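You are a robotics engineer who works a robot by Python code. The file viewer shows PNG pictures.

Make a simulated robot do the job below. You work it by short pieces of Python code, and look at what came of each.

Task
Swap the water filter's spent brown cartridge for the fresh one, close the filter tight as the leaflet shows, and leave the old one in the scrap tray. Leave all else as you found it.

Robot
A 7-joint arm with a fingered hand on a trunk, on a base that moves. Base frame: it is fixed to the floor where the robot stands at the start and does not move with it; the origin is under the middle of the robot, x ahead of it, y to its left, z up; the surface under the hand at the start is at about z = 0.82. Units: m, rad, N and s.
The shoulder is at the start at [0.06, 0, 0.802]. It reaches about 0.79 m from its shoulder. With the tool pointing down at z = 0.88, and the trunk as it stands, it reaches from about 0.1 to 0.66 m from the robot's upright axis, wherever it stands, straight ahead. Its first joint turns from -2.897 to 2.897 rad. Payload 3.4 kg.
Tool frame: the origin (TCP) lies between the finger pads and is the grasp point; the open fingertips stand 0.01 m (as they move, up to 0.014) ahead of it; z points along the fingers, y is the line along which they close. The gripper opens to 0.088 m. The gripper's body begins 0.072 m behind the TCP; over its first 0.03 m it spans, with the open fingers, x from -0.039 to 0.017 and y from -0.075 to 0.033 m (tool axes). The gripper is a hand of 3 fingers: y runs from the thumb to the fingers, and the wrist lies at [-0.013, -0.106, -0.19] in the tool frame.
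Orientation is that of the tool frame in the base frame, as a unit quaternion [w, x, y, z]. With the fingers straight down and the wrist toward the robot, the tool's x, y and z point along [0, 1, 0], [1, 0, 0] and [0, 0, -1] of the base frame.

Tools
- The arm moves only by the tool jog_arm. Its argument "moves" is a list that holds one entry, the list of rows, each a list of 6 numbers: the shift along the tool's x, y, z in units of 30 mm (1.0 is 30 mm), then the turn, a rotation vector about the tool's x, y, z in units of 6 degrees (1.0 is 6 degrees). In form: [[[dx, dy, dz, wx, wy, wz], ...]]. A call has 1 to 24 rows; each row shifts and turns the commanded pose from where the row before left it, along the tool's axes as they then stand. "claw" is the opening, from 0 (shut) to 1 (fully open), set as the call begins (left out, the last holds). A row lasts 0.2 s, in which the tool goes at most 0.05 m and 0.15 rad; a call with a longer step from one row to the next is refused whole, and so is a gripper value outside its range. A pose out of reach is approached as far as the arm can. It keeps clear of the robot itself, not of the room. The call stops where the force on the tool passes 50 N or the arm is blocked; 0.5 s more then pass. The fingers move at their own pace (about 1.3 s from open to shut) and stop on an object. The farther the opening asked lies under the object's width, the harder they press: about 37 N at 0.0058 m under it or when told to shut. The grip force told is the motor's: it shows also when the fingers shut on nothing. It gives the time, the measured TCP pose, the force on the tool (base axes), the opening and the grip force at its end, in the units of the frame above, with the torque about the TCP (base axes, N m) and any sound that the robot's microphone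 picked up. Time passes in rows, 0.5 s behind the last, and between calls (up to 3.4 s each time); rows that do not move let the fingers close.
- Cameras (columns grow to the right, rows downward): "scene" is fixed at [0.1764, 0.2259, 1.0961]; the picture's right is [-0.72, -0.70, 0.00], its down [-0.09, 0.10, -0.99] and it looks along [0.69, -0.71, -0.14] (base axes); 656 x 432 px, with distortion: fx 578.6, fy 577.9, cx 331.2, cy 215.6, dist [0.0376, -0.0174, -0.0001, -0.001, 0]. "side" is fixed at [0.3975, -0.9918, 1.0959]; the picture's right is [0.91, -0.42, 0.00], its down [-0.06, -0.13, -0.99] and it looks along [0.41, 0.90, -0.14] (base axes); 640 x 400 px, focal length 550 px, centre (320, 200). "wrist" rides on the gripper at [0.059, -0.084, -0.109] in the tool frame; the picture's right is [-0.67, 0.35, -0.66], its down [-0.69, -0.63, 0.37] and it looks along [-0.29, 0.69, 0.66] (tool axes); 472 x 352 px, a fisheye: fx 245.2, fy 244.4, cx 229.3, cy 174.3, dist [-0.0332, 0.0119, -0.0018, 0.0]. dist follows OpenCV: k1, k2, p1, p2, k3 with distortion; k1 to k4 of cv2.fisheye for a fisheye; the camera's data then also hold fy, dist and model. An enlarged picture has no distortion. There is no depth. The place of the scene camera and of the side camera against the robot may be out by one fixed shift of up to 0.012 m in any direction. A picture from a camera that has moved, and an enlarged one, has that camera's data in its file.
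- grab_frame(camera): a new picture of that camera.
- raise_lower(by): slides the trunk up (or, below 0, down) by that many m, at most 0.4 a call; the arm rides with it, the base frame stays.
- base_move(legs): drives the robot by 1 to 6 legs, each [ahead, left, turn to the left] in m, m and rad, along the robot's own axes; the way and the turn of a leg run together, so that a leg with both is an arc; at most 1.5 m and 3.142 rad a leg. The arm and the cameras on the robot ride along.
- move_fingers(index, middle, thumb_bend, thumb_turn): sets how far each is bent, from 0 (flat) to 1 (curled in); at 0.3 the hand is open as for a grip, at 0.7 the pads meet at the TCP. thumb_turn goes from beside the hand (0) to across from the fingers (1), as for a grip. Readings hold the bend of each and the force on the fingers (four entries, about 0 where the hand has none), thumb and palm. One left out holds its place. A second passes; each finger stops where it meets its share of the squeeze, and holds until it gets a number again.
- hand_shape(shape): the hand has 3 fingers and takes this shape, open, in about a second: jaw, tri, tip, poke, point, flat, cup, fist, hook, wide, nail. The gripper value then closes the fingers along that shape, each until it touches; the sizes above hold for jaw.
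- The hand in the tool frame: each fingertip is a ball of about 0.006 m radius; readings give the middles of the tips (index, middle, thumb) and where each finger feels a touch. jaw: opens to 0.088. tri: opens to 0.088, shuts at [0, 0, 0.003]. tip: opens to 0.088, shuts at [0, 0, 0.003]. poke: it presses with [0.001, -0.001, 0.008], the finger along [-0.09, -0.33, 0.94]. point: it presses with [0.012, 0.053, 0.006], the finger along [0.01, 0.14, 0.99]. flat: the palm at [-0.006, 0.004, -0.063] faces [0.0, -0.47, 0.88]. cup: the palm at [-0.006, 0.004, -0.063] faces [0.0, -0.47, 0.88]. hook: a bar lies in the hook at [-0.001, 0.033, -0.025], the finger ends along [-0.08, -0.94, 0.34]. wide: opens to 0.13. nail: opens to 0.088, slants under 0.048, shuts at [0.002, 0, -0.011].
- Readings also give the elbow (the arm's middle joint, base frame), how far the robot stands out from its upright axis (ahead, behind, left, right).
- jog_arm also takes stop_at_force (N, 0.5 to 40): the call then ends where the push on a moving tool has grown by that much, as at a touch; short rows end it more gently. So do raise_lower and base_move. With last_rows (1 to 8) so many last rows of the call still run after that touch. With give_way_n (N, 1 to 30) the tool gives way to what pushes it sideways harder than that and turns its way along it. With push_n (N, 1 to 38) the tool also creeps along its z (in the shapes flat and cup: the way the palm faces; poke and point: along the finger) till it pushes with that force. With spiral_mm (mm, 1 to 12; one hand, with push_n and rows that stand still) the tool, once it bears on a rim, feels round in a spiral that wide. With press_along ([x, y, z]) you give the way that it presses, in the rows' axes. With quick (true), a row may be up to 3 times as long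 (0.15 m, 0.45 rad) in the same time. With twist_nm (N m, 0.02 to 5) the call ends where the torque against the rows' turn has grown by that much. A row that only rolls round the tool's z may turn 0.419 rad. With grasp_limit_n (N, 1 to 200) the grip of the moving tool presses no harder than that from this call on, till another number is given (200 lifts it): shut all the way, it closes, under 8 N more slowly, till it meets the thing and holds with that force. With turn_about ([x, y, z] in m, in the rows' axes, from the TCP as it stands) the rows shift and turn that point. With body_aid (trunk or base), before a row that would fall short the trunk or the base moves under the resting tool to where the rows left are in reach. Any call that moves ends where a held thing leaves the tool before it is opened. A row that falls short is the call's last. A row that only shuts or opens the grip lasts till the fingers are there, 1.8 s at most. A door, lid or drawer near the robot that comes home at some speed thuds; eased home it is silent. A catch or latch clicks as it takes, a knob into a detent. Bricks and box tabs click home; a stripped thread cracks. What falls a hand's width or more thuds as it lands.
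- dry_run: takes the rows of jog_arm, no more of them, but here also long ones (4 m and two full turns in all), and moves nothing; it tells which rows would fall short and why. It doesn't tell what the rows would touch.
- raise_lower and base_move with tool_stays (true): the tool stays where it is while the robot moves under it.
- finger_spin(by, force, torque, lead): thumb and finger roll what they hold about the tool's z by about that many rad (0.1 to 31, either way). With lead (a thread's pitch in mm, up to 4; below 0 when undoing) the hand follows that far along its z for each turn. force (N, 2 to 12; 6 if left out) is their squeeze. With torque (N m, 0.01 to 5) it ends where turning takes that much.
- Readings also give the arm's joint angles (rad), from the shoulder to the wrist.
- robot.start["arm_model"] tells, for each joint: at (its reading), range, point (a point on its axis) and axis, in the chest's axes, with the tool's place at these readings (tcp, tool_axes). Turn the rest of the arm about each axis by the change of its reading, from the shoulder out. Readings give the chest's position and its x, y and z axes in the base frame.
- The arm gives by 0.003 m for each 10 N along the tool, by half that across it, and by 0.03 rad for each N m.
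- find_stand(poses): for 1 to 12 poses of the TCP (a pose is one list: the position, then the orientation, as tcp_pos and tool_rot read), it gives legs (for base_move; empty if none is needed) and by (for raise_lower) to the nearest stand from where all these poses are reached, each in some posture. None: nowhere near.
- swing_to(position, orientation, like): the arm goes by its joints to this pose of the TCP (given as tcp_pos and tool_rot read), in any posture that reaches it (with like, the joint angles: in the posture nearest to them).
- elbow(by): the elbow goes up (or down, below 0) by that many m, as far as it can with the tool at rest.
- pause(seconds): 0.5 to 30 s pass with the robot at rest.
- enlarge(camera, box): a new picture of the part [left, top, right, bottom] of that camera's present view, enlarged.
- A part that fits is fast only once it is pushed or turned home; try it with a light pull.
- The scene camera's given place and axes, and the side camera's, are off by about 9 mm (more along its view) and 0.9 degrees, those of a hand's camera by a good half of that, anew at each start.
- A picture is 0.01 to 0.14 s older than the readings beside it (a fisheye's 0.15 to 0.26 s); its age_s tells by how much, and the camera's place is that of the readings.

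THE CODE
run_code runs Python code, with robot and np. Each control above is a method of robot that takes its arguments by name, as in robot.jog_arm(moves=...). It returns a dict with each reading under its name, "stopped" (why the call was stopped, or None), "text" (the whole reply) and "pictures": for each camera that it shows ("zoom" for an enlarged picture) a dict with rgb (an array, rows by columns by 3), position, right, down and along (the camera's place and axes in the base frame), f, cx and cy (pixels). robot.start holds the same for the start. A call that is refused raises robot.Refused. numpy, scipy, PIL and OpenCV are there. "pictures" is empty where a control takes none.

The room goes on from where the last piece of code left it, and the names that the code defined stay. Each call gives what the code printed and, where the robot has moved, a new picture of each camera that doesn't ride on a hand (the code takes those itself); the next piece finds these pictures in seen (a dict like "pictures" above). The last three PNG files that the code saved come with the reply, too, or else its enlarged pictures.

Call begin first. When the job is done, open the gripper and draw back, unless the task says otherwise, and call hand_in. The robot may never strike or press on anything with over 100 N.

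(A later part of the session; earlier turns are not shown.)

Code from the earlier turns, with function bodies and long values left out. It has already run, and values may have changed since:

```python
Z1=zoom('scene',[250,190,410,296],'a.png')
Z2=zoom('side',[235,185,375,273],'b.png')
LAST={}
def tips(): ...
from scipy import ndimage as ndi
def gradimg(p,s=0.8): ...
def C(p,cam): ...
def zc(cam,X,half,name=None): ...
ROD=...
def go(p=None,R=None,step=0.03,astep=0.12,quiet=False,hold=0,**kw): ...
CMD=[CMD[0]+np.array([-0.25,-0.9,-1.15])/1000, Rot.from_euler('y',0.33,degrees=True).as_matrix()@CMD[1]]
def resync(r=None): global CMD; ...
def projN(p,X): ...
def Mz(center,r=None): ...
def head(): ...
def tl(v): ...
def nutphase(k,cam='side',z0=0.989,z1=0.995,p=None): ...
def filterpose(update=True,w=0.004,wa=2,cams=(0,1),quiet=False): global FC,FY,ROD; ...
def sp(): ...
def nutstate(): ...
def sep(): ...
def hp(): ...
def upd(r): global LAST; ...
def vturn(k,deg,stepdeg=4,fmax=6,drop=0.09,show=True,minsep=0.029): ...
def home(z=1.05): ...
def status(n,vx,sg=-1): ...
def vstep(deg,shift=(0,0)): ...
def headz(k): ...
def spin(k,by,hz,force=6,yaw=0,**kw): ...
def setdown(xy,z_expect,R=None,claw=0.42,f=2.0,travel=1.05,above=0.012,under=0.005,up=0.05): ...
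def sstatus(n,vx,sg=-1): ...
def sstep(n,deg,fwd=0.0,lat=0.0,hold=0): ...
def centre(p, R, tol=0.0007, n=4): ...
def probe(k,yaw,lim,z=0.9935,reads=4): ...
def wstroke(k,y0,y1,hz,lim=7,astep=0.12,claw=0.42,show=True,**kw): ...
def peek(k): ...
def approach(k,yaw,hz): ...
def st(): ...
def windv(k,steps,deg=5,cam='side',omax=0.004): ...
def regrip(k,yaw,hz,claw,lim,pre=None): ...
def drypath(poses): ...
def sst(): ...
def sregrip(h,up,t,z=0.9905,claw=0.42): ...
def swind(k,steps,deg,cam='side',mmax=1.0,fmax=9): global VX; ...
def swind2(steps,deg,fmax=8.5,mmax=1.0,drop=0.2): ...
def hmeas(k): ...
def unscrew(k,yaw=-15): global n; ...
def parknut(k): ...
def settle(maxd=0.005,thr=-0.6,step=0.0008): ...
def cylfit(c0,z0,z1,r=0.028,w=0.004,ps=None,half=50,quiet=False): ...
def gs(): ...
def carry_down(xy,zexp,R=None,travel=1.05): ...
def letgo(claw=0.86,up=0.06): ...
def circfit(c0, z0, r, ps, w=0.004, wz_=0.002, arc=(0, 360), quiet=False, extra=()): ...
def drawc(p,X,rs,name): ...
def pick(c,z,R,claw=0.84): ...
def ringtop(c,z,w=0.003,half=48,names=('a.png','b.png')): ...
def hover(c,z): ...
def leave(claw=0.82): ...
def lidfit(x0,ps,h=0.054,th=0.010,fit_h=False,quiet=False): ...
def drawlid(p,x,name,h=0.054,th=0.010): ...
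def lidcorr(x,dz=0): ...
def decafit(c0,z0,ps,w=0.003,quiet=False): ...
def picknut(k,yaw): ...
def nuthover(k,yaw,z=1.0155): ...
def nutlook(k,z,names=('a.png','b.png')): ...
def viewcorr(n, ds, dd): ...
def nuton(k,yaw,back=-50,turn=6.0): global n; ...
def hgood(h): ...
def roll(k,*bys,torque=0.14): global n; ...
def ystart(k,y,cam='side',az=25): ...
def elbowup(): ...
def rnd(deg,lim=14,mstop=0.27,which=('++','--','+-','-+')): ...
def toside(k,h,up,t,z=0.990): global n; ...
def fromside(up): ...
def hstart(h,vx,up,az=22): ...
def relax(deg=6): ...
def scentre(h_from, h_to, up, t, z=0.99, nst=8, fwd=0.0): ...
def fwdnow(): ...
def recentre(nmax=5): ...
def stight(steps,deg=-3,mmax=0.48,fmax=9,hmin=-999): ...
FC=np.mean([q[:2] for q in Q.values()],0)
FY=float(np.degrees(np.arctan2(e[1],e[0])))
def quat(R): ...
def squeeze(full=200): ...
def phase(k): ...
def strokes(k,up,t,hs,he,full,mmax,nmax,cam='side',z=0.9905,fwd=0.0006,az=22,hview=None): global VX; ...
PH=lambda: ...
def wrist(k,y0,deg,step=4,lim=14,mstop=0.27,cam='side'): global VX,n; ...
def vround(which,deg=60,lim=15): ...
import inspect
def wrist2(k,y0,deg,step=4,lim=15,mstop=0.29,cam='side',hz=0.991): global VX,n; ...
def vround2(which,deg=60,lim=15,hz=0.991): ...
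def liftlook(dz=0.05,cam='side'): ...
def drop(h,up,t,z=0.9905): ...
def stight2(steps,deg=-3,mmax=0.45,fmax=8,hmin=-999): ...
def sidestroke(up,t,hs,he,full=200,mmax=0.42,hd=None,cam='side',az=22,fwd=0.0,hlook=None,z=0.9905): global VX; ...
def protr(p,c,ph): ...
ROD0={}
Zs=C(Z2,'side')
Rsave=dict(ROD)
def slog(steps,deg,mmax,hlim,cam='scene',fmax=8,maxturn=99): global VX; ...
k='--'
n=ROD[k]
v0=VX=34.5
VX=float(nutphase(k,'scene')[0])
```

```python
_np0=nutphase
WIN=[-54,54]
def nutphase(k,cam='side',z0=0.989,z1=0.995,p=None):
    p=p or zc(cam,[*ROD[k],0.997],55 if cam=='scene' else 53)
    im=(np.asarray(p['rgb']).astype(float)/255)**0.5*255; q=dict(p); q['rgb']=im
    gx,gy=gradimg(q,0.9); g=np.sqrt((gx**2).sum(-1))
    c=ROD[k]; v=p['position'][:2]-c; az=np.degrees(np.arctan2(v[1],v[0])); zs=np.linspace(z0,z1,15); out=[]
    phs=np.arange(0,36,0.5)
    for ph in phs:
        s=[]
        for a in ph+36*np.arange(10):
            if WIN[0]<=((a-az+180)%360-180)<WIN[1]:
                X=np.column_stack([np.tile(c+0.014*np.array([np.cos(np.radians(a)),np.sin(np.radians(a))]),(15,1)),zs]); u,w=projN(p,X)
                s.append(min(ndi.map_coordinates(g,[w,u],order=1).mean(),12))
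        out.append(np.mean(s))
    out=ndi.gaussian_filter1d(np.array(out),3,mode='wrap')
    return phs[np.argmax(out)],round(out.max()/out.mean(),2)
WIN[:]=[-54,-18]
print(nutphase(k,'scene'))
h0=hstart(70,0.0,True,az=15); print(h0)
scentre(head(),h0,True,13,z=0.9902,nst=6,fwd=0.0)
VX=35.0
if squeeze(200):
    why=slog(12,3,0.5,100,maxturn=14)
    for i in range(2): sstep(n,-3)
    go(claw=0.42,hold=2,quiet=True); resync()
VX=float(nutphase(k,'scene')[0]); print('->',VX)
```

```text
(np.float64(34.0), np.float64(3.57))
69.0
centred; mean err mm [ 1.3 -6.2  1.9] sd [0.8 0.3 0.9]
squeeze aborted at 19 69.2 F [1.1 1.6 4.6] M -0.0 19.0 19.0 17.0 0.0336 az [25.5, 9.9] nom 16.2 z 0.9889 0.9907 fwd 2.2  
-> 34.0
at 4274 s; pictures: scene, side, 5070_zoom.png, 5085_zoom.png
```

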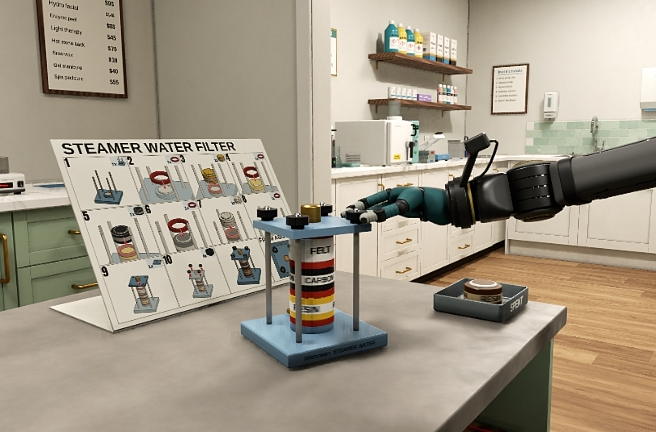

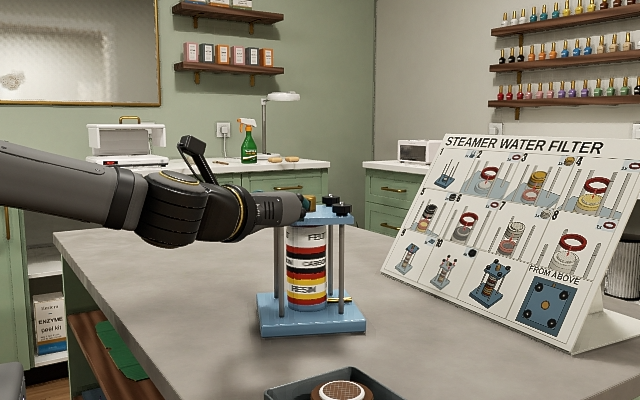

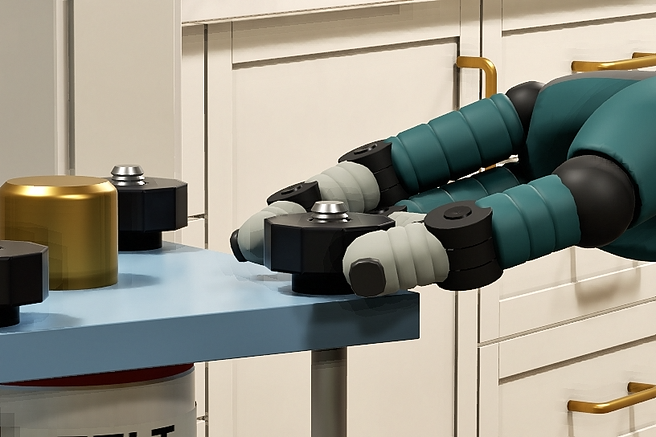

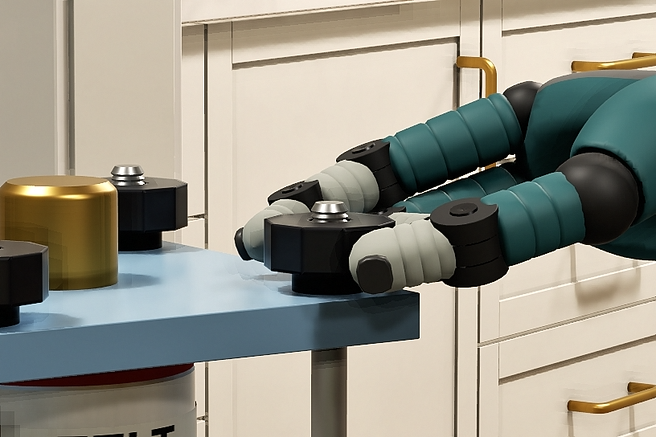

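```python
scentre(head(),80,True,13,z=0.9902,nst=6,fwd=0.0)
scentre(head(),69,True,13,z=0.9902,nst=6,fwd=0.0); print(fwdnow(),LAST['joint angles'])
VX=34.0
if squeeze(200):
    why=slog(12,3,0.5,100,maxturn=14)
    for i in range(2): sstep(n,-3)
    go(claw=0.42,hold=2,quiet=True); resync()
VX=float(nutphase(k,'scene')[0]); print('->',VX)
```

```text
centred; mean err mm [-0.9 -4.1  0.2] sd [0.8 0.2 0.8]
centred; mean err mm [-0.6 -0.3  0.7] sd [0.2 0.7 0.2]
-0.00036734038580521673 [-1.302, -0.787, -1.548, 1.997, 0.887, 0.49, -0.398]
69.1 F [ 1.3 -2.4  5.8] M 0.03 36.6 30.6 33.1 0.0324 az [23.8, 13.0] nom 17.1 z 0.9909 0.9904 fwd 1.5  
72: M0.08 nut1.5(35.5 q3.4) fw2.1 F[ 1.9 -3.6  7.4] sep32.3 z0.8/-0.2 ff30/33 force
-> 34.5
at 4296 s; pictures: scene, side, 5113_zoom.png, 5117_zoom.png
```

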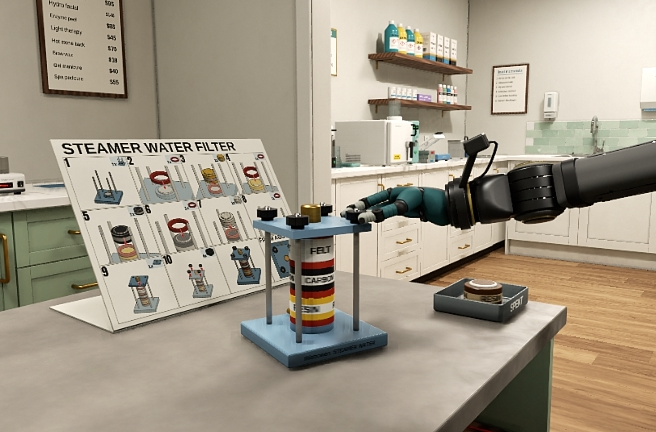

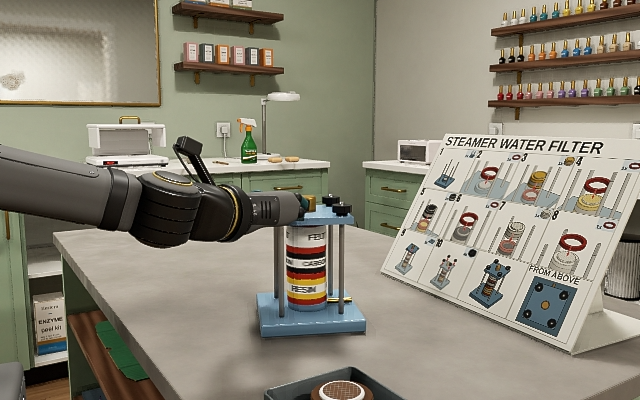

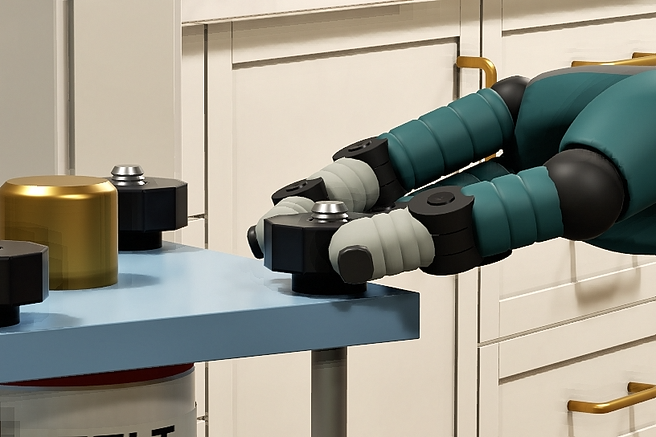

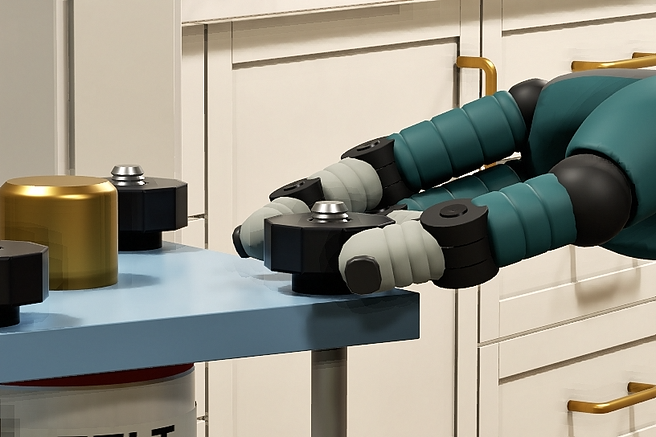

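```python
n=ROD[k]-0.0014*np.array([np.cos(np.radians(72)),np.sin(np.radians(72))])
scentre(head(),80,True,13,z=0.9902,nst=6,fwd=0.0)
scentre(head(),68,True,13,z=0.9902,nst=6,fwd=0.0); print(fwdnow(),LAST['joint angles'])
VX=34.0
if squeeze(200):
    why=slog(12,3,0.5,100,maxturn=14)
    for i in range(2): sstep(n,-3)
    go(claw=0.42,hold=2,quiet=True); resync()
VX=float(nutphase(k,'scene')[0]); print('->',VX)
```

```text
centred; mean err mm [-2.  -5.1 -0.4] sd [0.2 0.5 0.3]
centred; mean err mm [-0.5  0.3 -1.2] sd [0.2 0.4 0.5]
0.0005473484517802982 [-1.281, -0.798, -1.525, 2.014, 0.887, 0.461, -0.398]
squeeze aborted at 19 67.8 F [ 1.2  1.5 -4.3] M -0.02 18.8 18.5 17.6 0.0348 az [8.9, 24.9] nom 15.8 z 0.9919 0.9913 fwd -2.4  
-> 34.5
at 4314 s; pictures: scene, side, 5142_zoom.png
```

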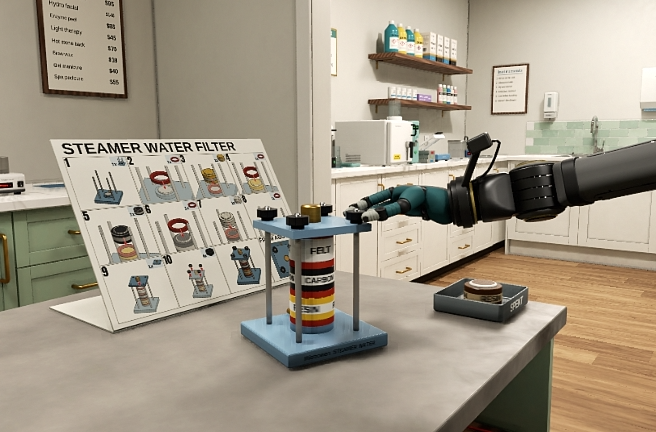

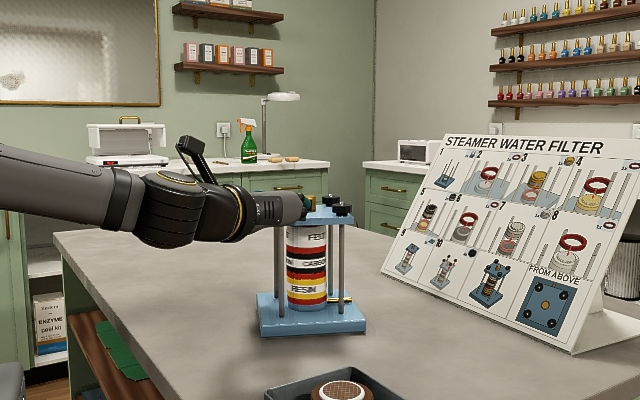

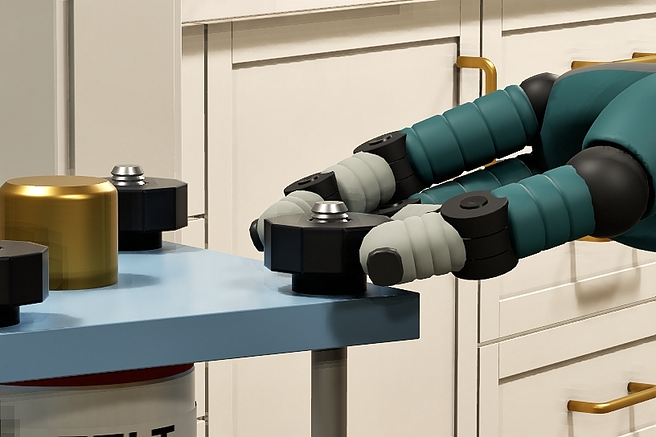

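```python
n=ROD[k]-0.0005*np.array([np.cos(np.radians(72)),np.sin(np.radians(72))])
scentre(head(),86,True,13,z=0.9902,nst=6,fwd=0.0)
scentre(head(),74,True,13,z=0.9902,nst=6,fwd=0.0); print(fwdnow(),LAST['joint angles'])
VX=34.0
if squeeze(27):
    why=slog(12,3,0.5,100,maxturn=14)
    for i in range(2): sstep(n,-3)
    go(claw=0.42,hold=2,quiet=True); resync()
VX=float(nutphase(k,'scene')[0]); print('->',VX)
```

```text
centred; mean err mm [ 1.1  2.3 -0.9] sd [0.5 0.6 0.5]
centred; mean err mm [ 0.8 -0.4  0.1] sd [0.4 0.3 0.6]
0.0009209782289166242 [-1.368, -0.794, -1.613, 1.915, 0.81, 0.611, -0.351]
74.3 F [ 0.4 -0.1  1.5] M -0.12 27.2 23.6 24.1 0.0329 az [25.2, 23.4] nom 22.3 z 0.9916 0.9905 fwd 0.2  
77: M-0.03 nut0.5(34.5 q3.6) fw0.9 F[ 1.1 -1.3  1.5] sep32.9 z1.5/0.4 ff23/23
80: M0.03 nut0.5(34.5 q3.6) fw0.7 F[0.3 0.  2.9] sep32.9 z2.2/1.1 ff23/23
82: M0.12 nut2.0(0.0 q3.4) fw-0.7 F[ 0.2 -0.9  3.4] sep33.6 z1.4/2.8 ff23/23
85: M0.07 nut7.0(5.0 q3.2) fw-0.8 F[ 0.2 -0.   1.7] sep31.6 z1.4/2.2 ff24/23
89: M0.08 nut7.0(5.0 q3.7) fw-0.7 F[-0.2 -2.5  1.5] sep32.7 z0.5/1.7 ff23/25
92: M0.10 nut10.0(8.0 q3.9) fw-1.8 F[ 0.9 -1.8  1.2] sep32.5 z0.3/1.5 ff25/26
95: M0.09 nut12.0(10.0 q3.8) fw-1.6 F[ 0.3 -1.8 -0.4] sep32.7 z0.3/1.4 ff25/26
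98: M0.06 nut15.5(13.5 q3.7) fw-1.5 F[-0.1 -1.7 -1.5] sep32.7 z1.8/2.8 ff24/26 turned
-> 11.5
at 4341 s; pictures: scene, side, 5182_zoom.png, 5184_zoom.png, 5188_zoom.png
```

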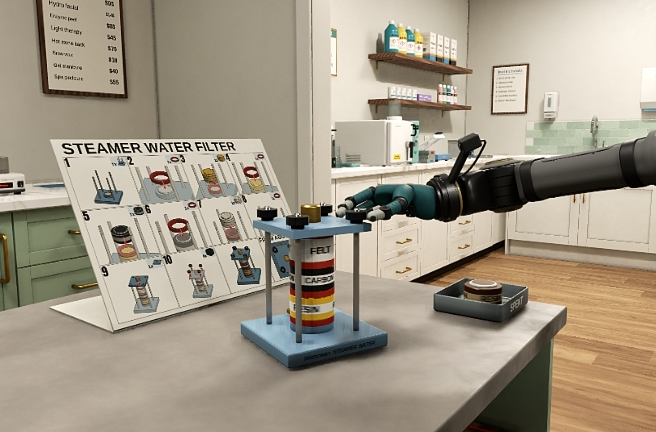

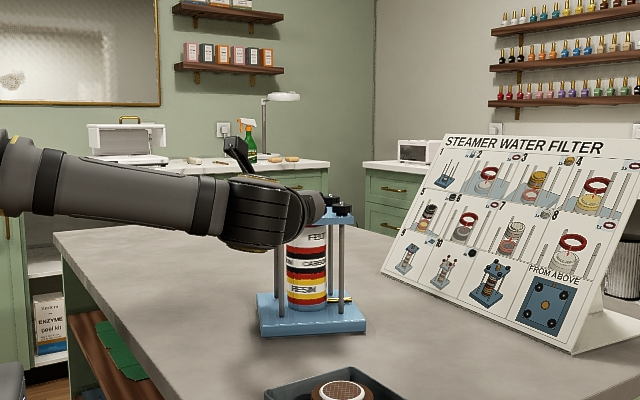

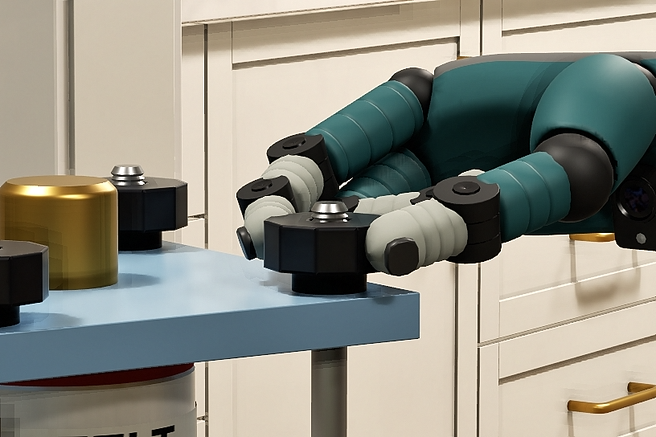

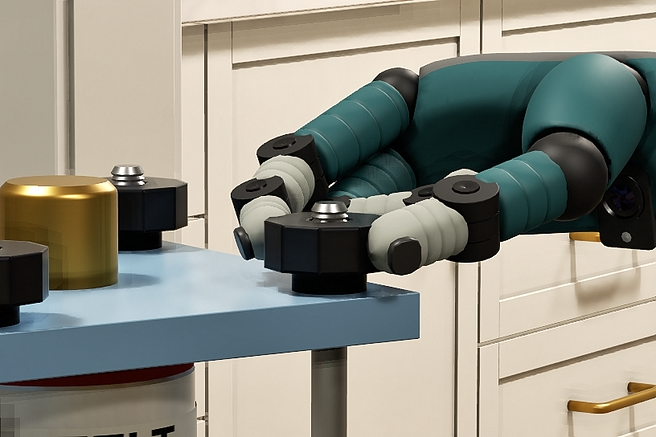

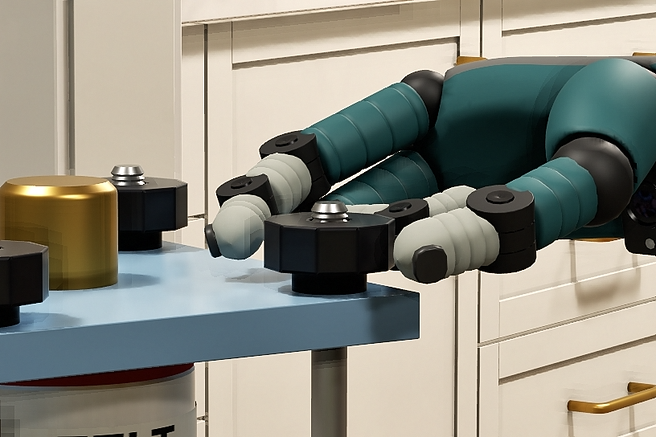

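```python
scentre(head(),84,True,13,z=0.9902,nst=6,fwd=0.0)
scentre(head(),97,True,13,z=0.9902,nst=6,fwd=0.0); print(fwdnow(),LAST['joint angles'])
VX=11.5
if squeeze(200):
    why=slog(22,-3,0.52,45); relax(9)
VX=float(nutphase(k,'scene')[0]); print('->',VX)
```

```text
centred; mean err mm [-2.3  0.4  0.6] sd [0.7 0.1 0.4]
centred; mean err mm [-0.1 -0.5 -0.3] sd [0.7 0.2 0.3]
-0.0003697909562322264 [-1.738, -0.911, -1.862, 1.477, 0.578, 1.108, -0.239]
97.1 F [18.1 -4.  -2.6] M 0.13 36.7 40.0 34.1 0.0236 az [1.2, 35.7] nom 31.6 z 1.001 0.9934 fwd -0.4  
   !! ['stopped in row 1: the held thing left the tool; the commanded pose is now the measured one']
stopped in row 1: the held thing left the tool; the commanded pose is now the measured one
94: M-0.13 nut-9.5(2.0 q1.3) fw0.4 F[  6.1 -16.5  -1.4] sep26.6 z16.1/8.4 ff0/21 force
-> 24.0
at 4365 s; pictures: scene, side, 5214_zoom.png, 5219_zoom.png
```

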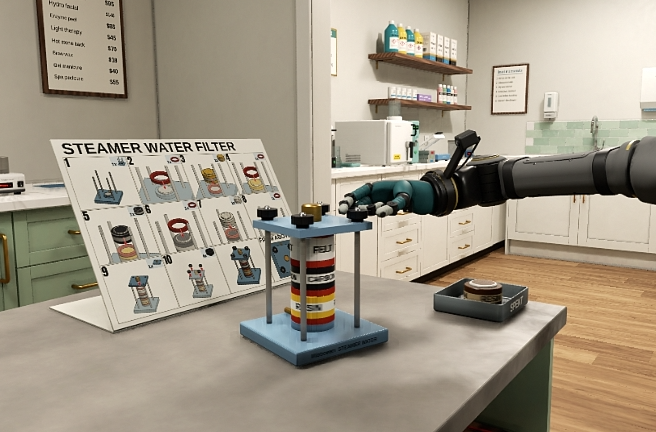

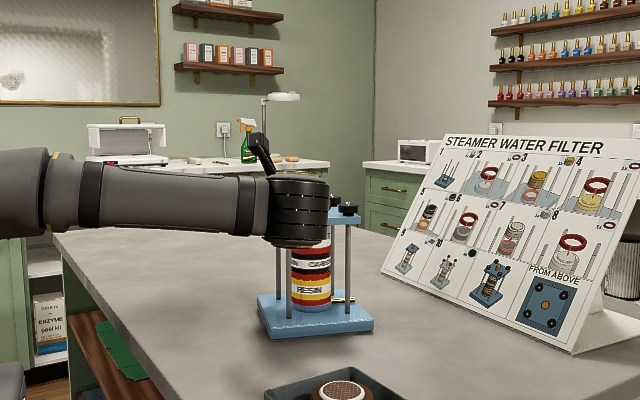

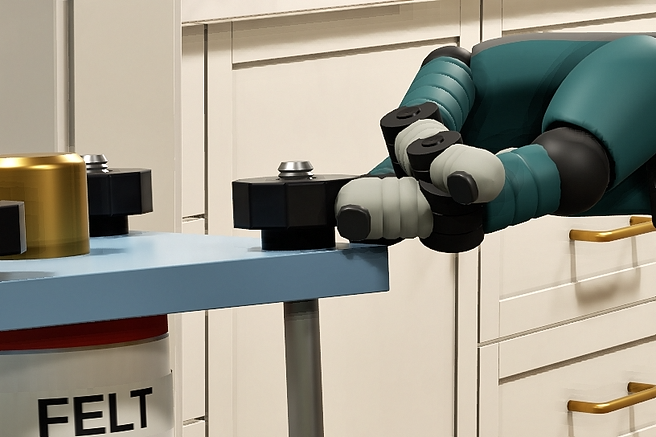

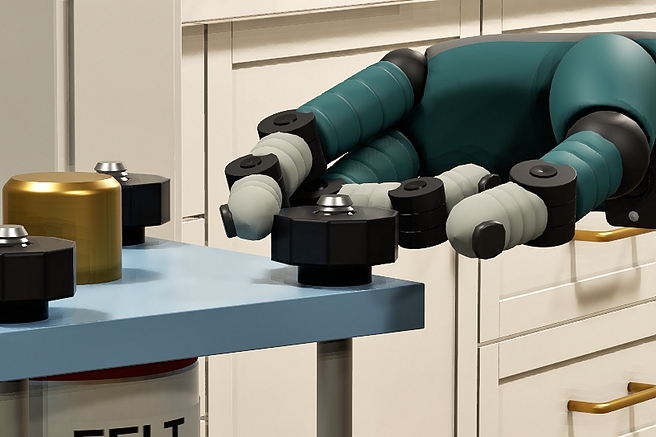

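```python
r=upd(robot.pause(seconds=0.5)); print(r['mean force'],r['finger forces'],r['tcp_pos'],r['finger_gap'],[l for l in r['text'].split('\n') if 'sound' in l or 'hear' in l])
resync(); r=go(CMD[0]+[0,0,0.05],step=0.008,stop_at_force=4,quiet=True); print(r['stopped'],r['ft_force'])
```

```text
[4.28, 1.33, 0.42] [4.4, 0.0, 0.0, 0.0, 0.2, 0.0] [0.6479, -0.3159, 0.9959] 0.04 []
None [0.0, 0.4, 0.5]
at 4368 s; pictures: scene, side
```

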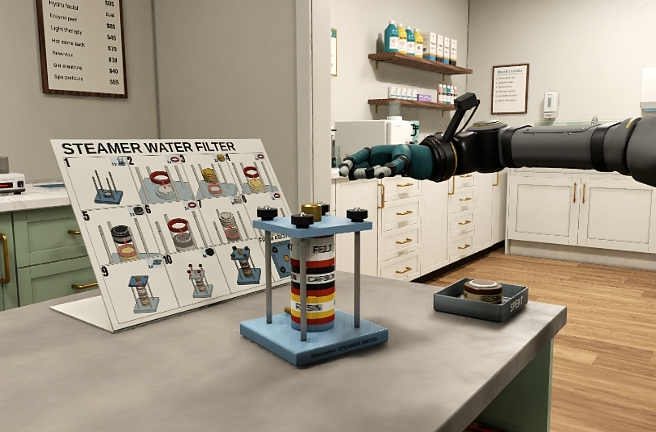

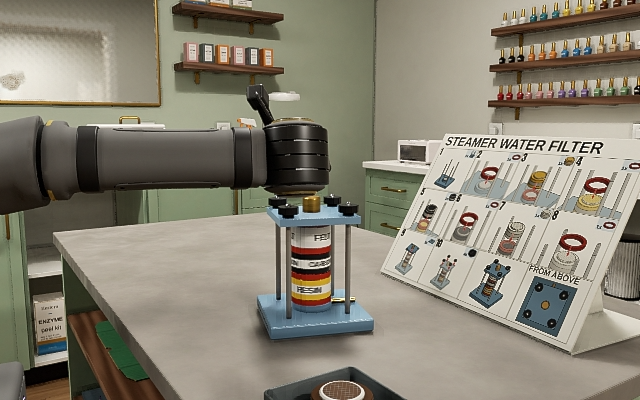

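```python
WIN[:]=[-54,54]
resync(); go(CMD[0]+[0,0,-0.015],quiet=True); fromside(True)
FY+=6; FC=FC+np.array([0.005,-0.003])
filterpose(w=0.008,wa=6); filterpose(w=0.002,wa=1)
print('from start',(FC-[0.6923,-0.2926])*1000,FY+6.9)
for kk in ROD:
    p=zc('side',[*ROD[kk],0.995],53); ph=nutphase(kk,'side',p=p)
    print(kk,'abs',ph,'rel',round((ph[0]-FY)%36,1),nutphase(kk,'scene'),protr(p,ROD[kk],ph[0]))
_=zc('side',[*FC,0.90],130); _=zc('scene',[*FC,0.90],130)
```

```text
!! ['out of reach, approached as far as the arm can: row 1']
filter [ 0.7101 -0.2842] -10.4 score 86.42 shift mm [-0.64 -2.62]
filter [ 0.7101 -0.2842] -10.4 score 86.54 shift mm [-0.01 -0.01]
from start [17.7632  8.3591] -3.4997028956355525
-- abs (np.float64(17.0), np.float64(3.26)) rel 27.4 (np.float64(16.0), np.float64(3.44)) (array([986.88, 986.98]), 1000.93, np.float64(14.0))
-+ abs (np.float64(22.5), np.float64(3.14)) rel 32.9 (np.float64(22.5), np.float64(3.38)) (array([986.91, 987.74]), 1000.82, np.float64(13.49))
+- abs (np.float64(9.0), np.float64(3.36)) rel 19.4 (np.float64(1.0), np.float64(1.72)) (array([986.67, 986.86]), 1001.19, np.float64(14.42))
++ abs (np.float64(35.0), np.float64(3.27)) rel 9.4 (np.float64(0.0), np.float64(3.46)) (array([986.81, 987.04]), 1001.1, np.float64(14.18))
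at 4379 s; pictures: scene, side, 5242_zoom.png, 5243_zoom.png, 5244_zoom.png
```

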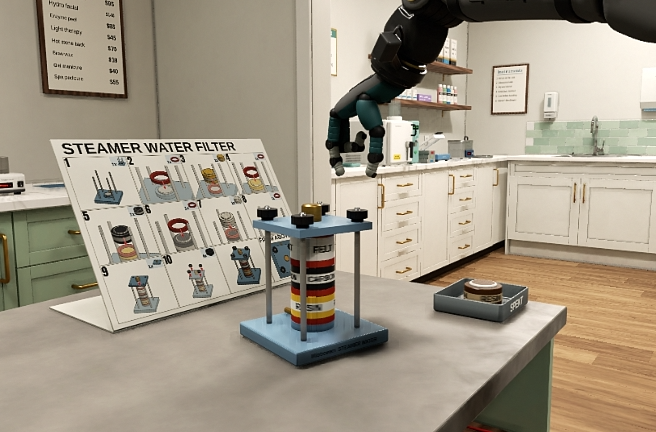

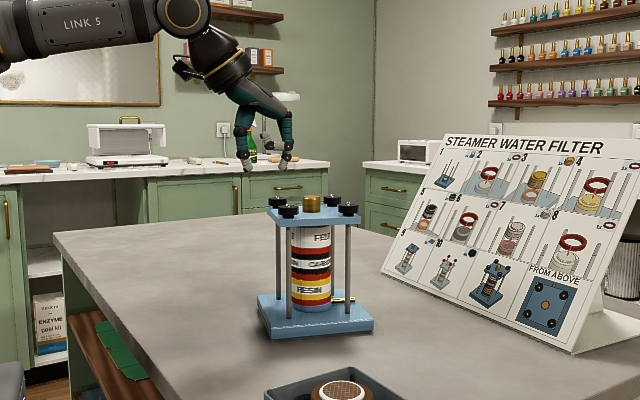

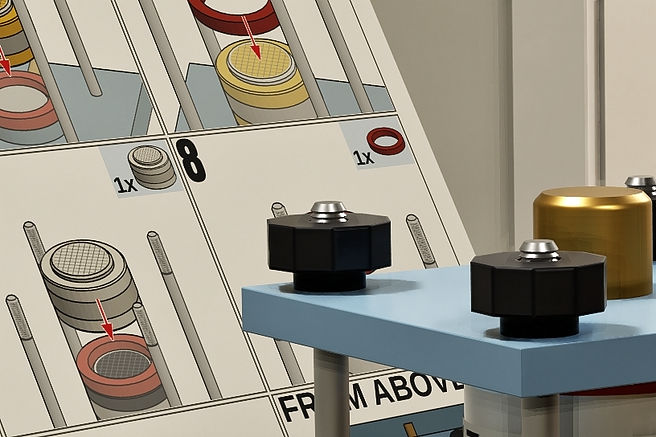

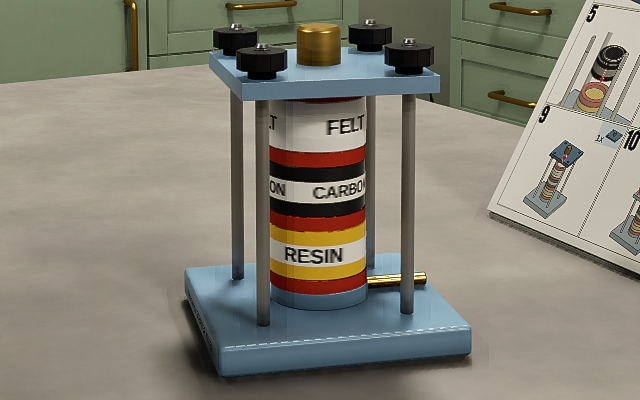

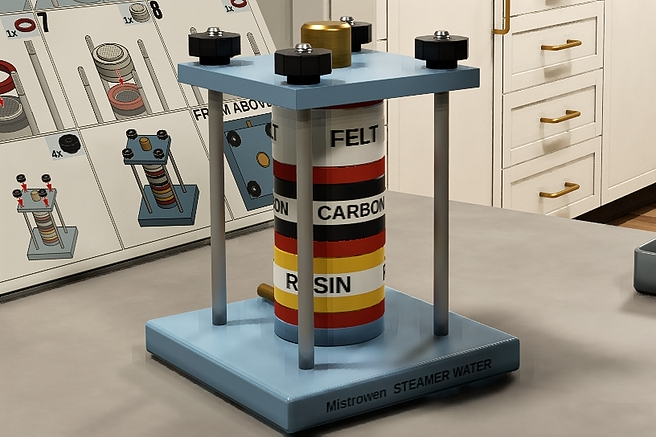

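```python
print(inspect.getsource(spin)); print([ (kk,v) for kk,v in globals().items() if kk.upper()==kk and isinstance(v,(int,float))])
def ustroke(k,deg,y=None,lim=15,az=24,mstop=0.29):
    cam='scene' if k=='-+' else 'side'
    if y is None: y={'++':-10,'+-':-5,'-+':20,'--':15}[k]+(0 if deg<0 else -deg*0.8)
    p0=nutphase(k,cam)[0]; y0=ystart(k,y,cam,az=az)
    t=wrist2(k,y0,deg,lim=lim,cam=cam,mstop=mstop); go(claw=0.42,hold=1,quiet=True); resync(); go([*CMD[0][:2],1.012],quiet=True,step=0.01)
    p=zc(cam,[*ROD[k],0.997],55 if cam=='scene' else 53); ph=nutphase(k,cam,p=p)[0]
    print('   phase rel',round((p0-FY)%36,1),'->',round((ph-FY)%36,1),'turned',t,protr(p,ROD[k],ph)); return t
elbowup()
t=ustroke('-+',64)
```

```text
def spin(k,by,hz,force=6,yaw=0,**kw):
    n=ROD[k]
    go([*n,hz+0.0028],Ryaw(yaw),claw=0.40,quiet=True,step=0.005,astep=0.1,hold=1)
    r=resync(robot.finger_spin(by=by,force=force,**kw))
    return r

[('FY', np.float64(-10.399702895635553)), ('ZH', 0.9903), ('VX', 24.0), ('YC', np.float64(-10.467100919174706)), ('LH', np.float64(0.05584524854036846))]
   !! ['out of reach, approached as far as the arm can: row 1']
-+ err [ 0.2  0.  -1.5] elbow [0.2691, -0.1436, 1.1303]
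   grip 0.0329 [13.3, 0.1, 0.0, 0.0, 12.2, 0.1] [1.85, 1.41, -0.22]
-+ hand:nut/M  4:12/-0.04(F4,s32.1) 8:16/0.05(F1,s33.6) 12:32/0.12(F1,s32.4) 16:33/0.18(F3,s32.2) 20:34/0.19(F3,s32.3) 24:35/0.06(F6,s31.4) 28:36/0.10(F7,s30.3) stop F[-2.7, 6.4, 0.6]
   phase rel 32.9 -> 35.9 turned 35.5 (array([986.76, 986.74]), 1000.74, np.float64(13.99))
at 4403 s; pictures: scene, side, 5283_zoom.png, 5285_zoom.png, 5288_zoom.png
```

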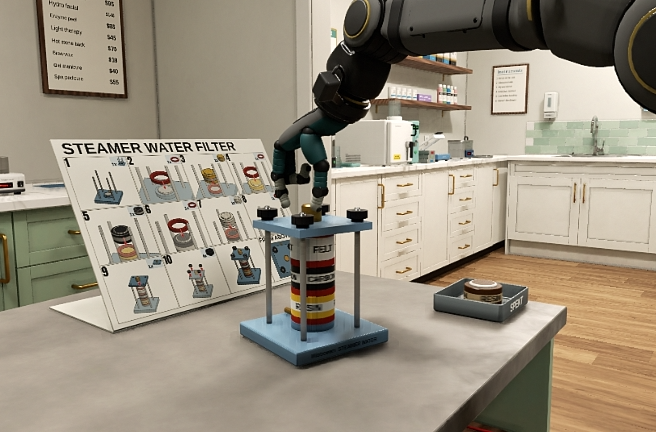

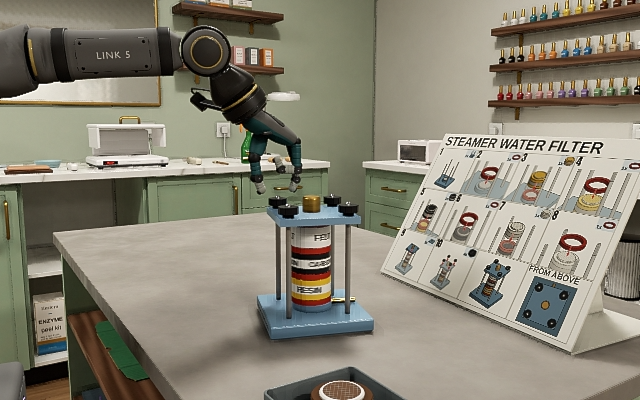

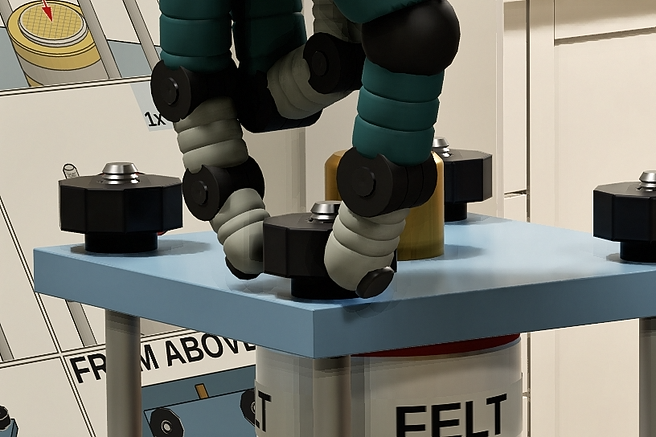

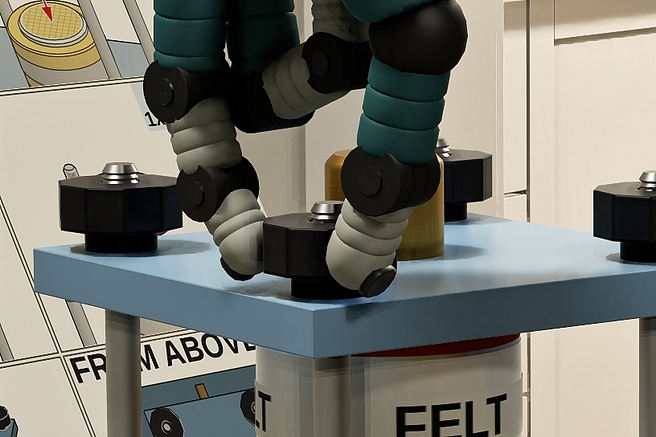

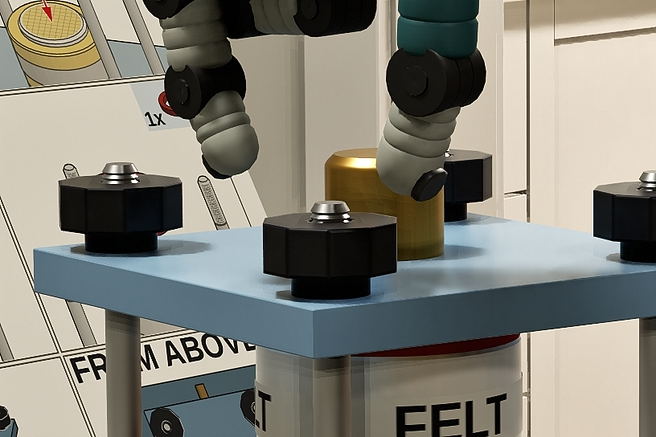

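```python
def squeeze(full=200):
    for lim,hold in ((6,4),(11,2),(15,1),(19,1),(23,1),(27,1),(32,1),(full,1)):
        if lim>full: break
        r=go(claw=0.0,hold=hold,grasp_limit_n=lim,quiet=True); ff=r['finger forces']; F=tl(r['mean force'] if r.get('mean force') else r['ft_force']); fw=fwdnow(); T=tips()
        bad=r['stopped'] or min(ff[0],ff[4])<0.5*min(lim,37) or sep()<(0.0320 if lim<=11 else 0.031) or abs(F[2])>(3.5 if lim<20 else 6) or abs(fw)>0.0035 or abs(F[0])>3.5 or max(T[0,2],T[2,2])>0.9935
        if bad:
            print('squeeze aborted at',lim,end=' '); sst(); print(); go(claw=0.42,hold=2,quiet=True); resync(); return False
        if lim in (11,19) and abs(fw)>0.001 and F[2]*fw>0: sstep(n,0,fwd=-0.6*fw)
    sst(); print(); return True
def slog(steps,deg,mmax,hlim,cam='scene',fmax=8,maxturn=999):
    global VX
    r=LAST; out=[]; ms=[]; why='done'; sg=np.sign(deg); ph=VX; tot=0
    for i in range(steps):
        if r['stopped']: why='stopped'; break
        if sg*(head()+deg-hlim)>0: why='range'; break
        F=tl(LAST['ft_force']); fw=fwdnow()
        if abs(fw)>0.004: why='off centre'; break
        pk=max(ms) if ms else 0
        r=sstep(n,deg if pk<mmax-0.12 else deg*0.6,fwd=float(np.clip(-0.3*fw,-0.0005,0.0005)) if abs(fw)>0.0008 and abs(F[2])<7 else 0,lat=0.0002*F[1] if abs(F[1])>2.5 else 0,hold=0)
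        m=-sg*Mz(n); ms.append(m); T=tips(); F=tl(r['ft_force'])
        bad=None
        if np.linalg.norm(r['ft_force'][:2])>fmax or abs(F[0])>4.5: bad='force'
        if sep()<0.0309: bad='sep'
        if max(T[0,2],T[2,2])>0.9945: bad='high'
        if bad or r['stopped']: go(claw=0.42,hold=2,quiet=True); resync(); out.append('%.0f: M%.2f F%s'%(head(),m,F)); why=bad or 'stopped'; break
        q=0
        if cam: p2,q=nutphase(k,cam); tot+=(p2-ph+18)%36-18; ph=p2
        out.append('%.0f: M%.2f nut%.1f(q%.1f) fw%.1f F%s sep%.1f z%.1f/%.1f ff%.0f/%.0f'%(head(),m,tot,q,fw*1000,F,sep()*1000,(T[0,2]-0.99)*1000,(T[2,2]-0.99)*1000,r['finger forces'][0],r['finger forces'][4]))
        if abs(tot)>=maxturn: why='turned'; break
        if len(ms)>=4 and max(ms)>0.3 and max(ms[-2:])<max(ms)-0.17 and sg<0: why='drop'; break
        if (len(ms)>1 and min(ms[-2:])>mmax) or m>mmax+0.06: why='torque'; break
    print('\n'.join(out),why)
    if why not in ('force','sep','high','stopped'):
        for i in range(int(min(3,max(0,ms[-1])/0.12)) if ms else 0): sstep(n,-sg*3)
        go(claw=0.42,hold=2,quiet=True); resync()
    return why
go([CMD[0][0]-0.02,CMD[0][1],1.035],quiet=True,step=0.015); elbowup(); filterpose(w=0.002,wa=1)
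k='-+'; n=ROD[k]; VX=float(nutphase(k,'scene')[0]); h0=hstart(-80,VX,False,az=23); print(VX,h0)
toside(k,-62,False,13)
scentre(head(),h0,False,13,z=0.9898,nst=6,fwd=0.0); print(LAST['joint angles'],nutphase(k,'side'))
if squeeze(23):
    why=slog(14,3,0.42,-42,cam=None)
VX=liftlook(0.035,cam='side')
```

```text
!! ['out of reach, approached as far as the arm can: row 1']
filter [ 0.7101 -0.2843] -10.4 score 86.76 shift mm [-0.01 -0.03]
26.0 -77.0
at -+ -62.0 [-1.215, 0.003, -0.798, 2.056, -1.773, 0.843, 0.635] [0.2266, -0.2383, 1.1587]
centred; mean err mm [ 0.4  0.8 -0.6] sd [0.2 0.3 0.4]
[-1.218, 0.257, -0.824, 1.836, -1.433, 0.984, 0.539] (np.float64(26.5), np.float64(3.03))
squeeze aborted at 19 -77.0 F [ 1.   0.4 -5.3] M -0.04 18.9 16.8 16.5 0.026 az [1.1, 0.9] nom 23.0 z 0.9875 0.9881 fwd -4.2  
phase (np.float64(25.0), np.float64(3.25)) [(0.9859, 0.996), (0.9869, 0.9961)]
at 4434 s; pictures: scene, side, 5327_zoom.png, 5334_zoom.png, 5335_zoom.png
```

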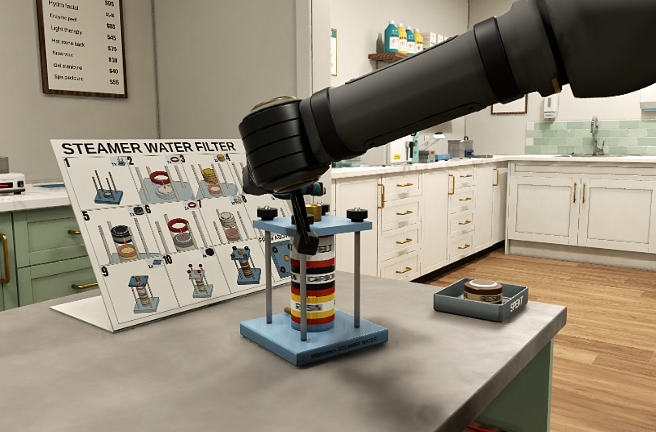

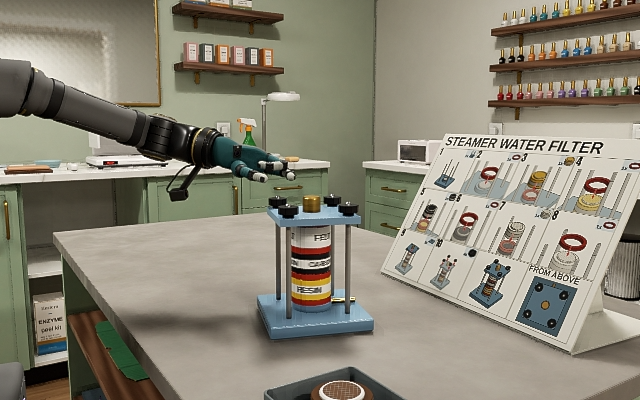

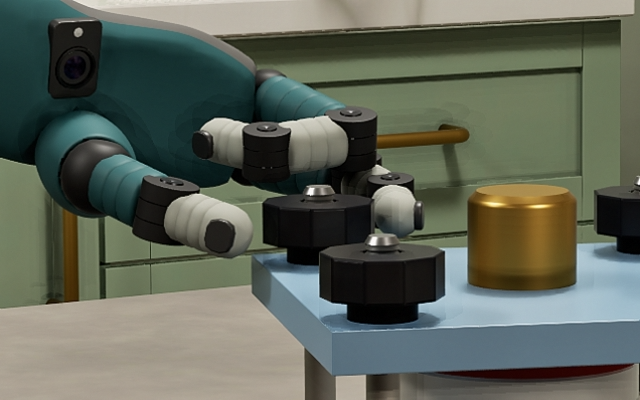

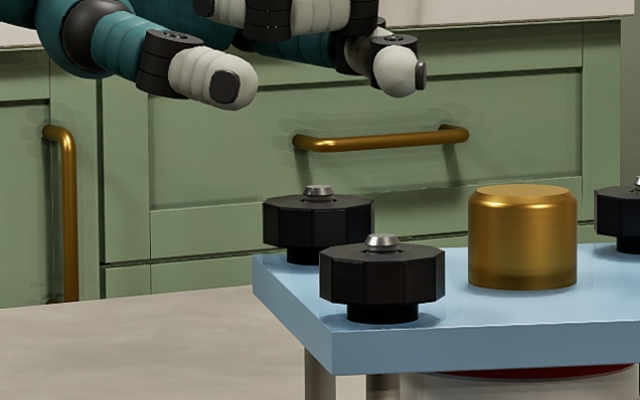

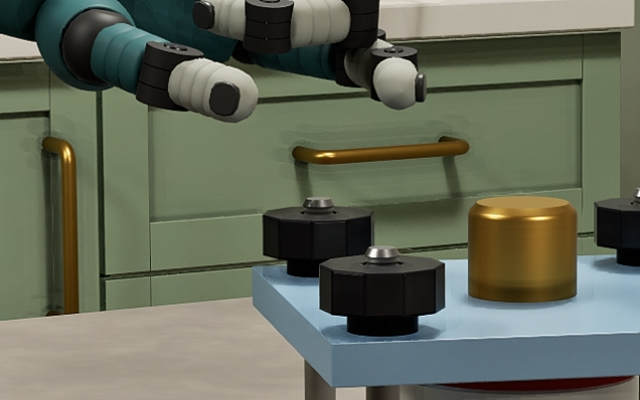

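```python
print(filterpose(w=0.002,wa=1) and '')
n=ROD[k]; h0=hstart(-80,VX,False,az=24)
drop(-62,False,13,0.991)
scentre(head(),h0,False,13,z=0.991,nst=6,fwd=0.0008); print(fwdnow(),tips())
_=zc('side',[*n,0.995],53)
r=go(claw=0.0,hold=4,grasp_limit_n=6,quiet=True); sst(); print()
_=zc('side',[*n,0.995],53)
```

```text
filter [ 0.7101 -0.2843] -10.4 score 86.89 shift mm [-0.01  0.01]

centred; mean err mm [0.4 1.1 1. ] sd [0.2 0.3 0.2]
0.0008103941144423161 [[ 0.6998 -0.231   0.9898]
 [ 0.6647 -0.1979  1.0073]
 [ 0.6517 -0.2406  0.9901]]
-77.2 F [-0.5 -0.8  0.2] M 0.02 6.0 4.6 5.2 0.036 az [23.0, 24.7] nom 23.8 z 0.9895 0.9895 fwd 0.3
at 4447 s; pictures: scene, side, 5338_zoom.png, 5356_zoom.png, 5358_zoom.png
```

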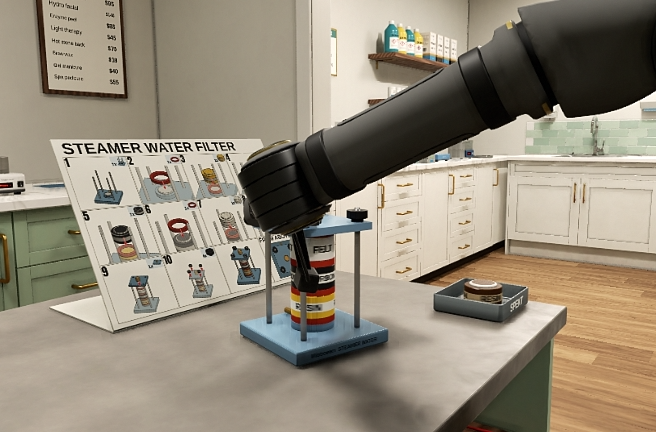

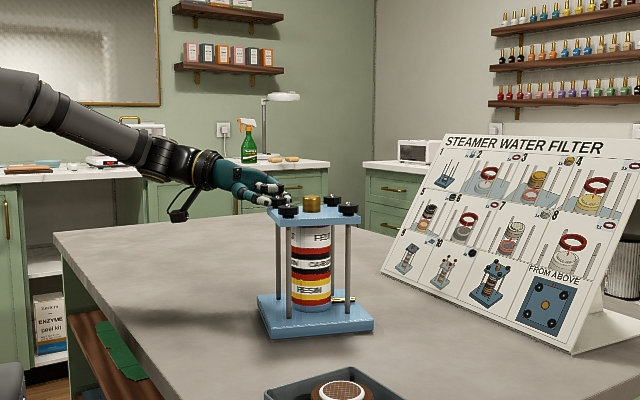

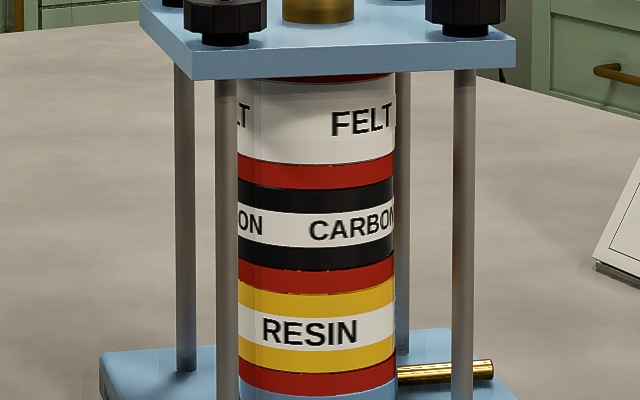

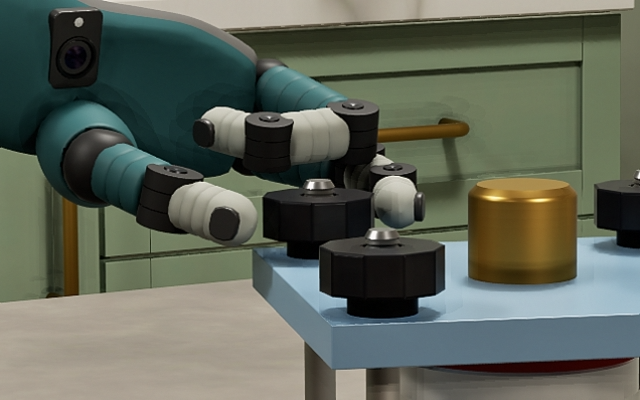

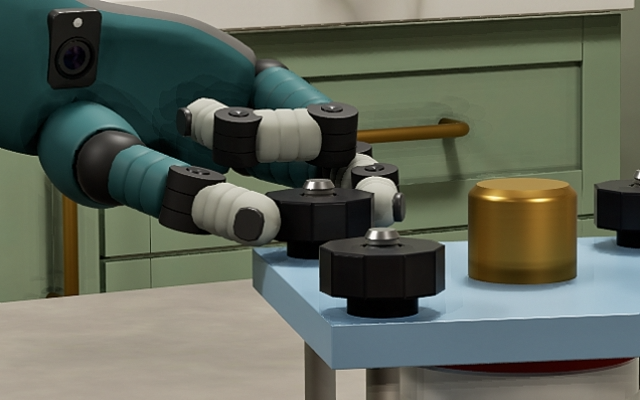

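```python
WIN[:]=[-30,42]
VX=float(nutphase(k,'side')[0]); print(VX)
if squeeze(23):
    why=slog(14,3,0.42,-42,cam='side')
VX=float(nutphase(k,'side')[0]); print(VX,(VX-FY)%36)
```

```text
26.5
-77.3 F [ 0.8 -1.1 -0.7] M 0.14 23.3 20.9 21.5 0.0347 az [18.3, 20.6] nom 22.2 z 0.9888 0.9908 fwd 0.3  
-74: M0.02 nut1.5(q2.9) fw0.7 F[ 0.9 -1.8 -3. ] sep33.2 z-0.1/1.7 ff19/22
-71: M0.10 nut2.0(q2.8) fw-0.7 F[ 0.3 -1.5 -3.2] sep33.7 z0.4/1.6 ff19/22
-68: M0.16 nut2.5(q2.7) fw-0.9 F[ 1.4 -1.4 -3. ] sep31.8 z0.3/0.4 ff21/25
-66: M0.21 nut4.5(q2.6) fw-0.9 F[ 0.8 -5.  -4.5] sep31.8 z0.5/0.6 ff20/26
-62: M0.01 nut4.5(q1.9) fw-1.0 F[-0.3  0.9 -1.3] sep32.7 z0.6/1.4 ff24/22
-60: M0.10 nut4.5(q1.9) fw-0.6 F[-0.2  1.2 -2.8] sep32.7 z0.6/1.4 ff23/22
-57: M0.15 nut5.0(q1.7) fw-0.5 F[ 0.2  0.3 -3. ] sep32.7 z-0.6/0.2 ff23/23
-54: M0.20 nut6.5(q1.8) fw1.1 F[ 1.  -0.3 -3. ] sep31.1 z1.5/-1.4 ff24/23
-51: M0.21 nut9.0(q1.9) fw1.3 F[ 0.7  0.3 -2.5] sep31.5 z2.7/1.3 ff24/23
-48: M0.19 nut11.5(q2.0) fw1.0 F[ 0.7  0.7 -0.9] sep33.2 z1.2/1.5 ff23/23
-45: M0.22 nut13.0(q1.8) fw0.9 F[ 0.4 -0.2 -1.2] sep33.2 z1.3/1.6 ff23/23 range
5.0 15.39817901342515
at 4461 s; pictures: scene, side, 5385_zoom.png, 5387_zoom.png, 5390_zoom.png
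```

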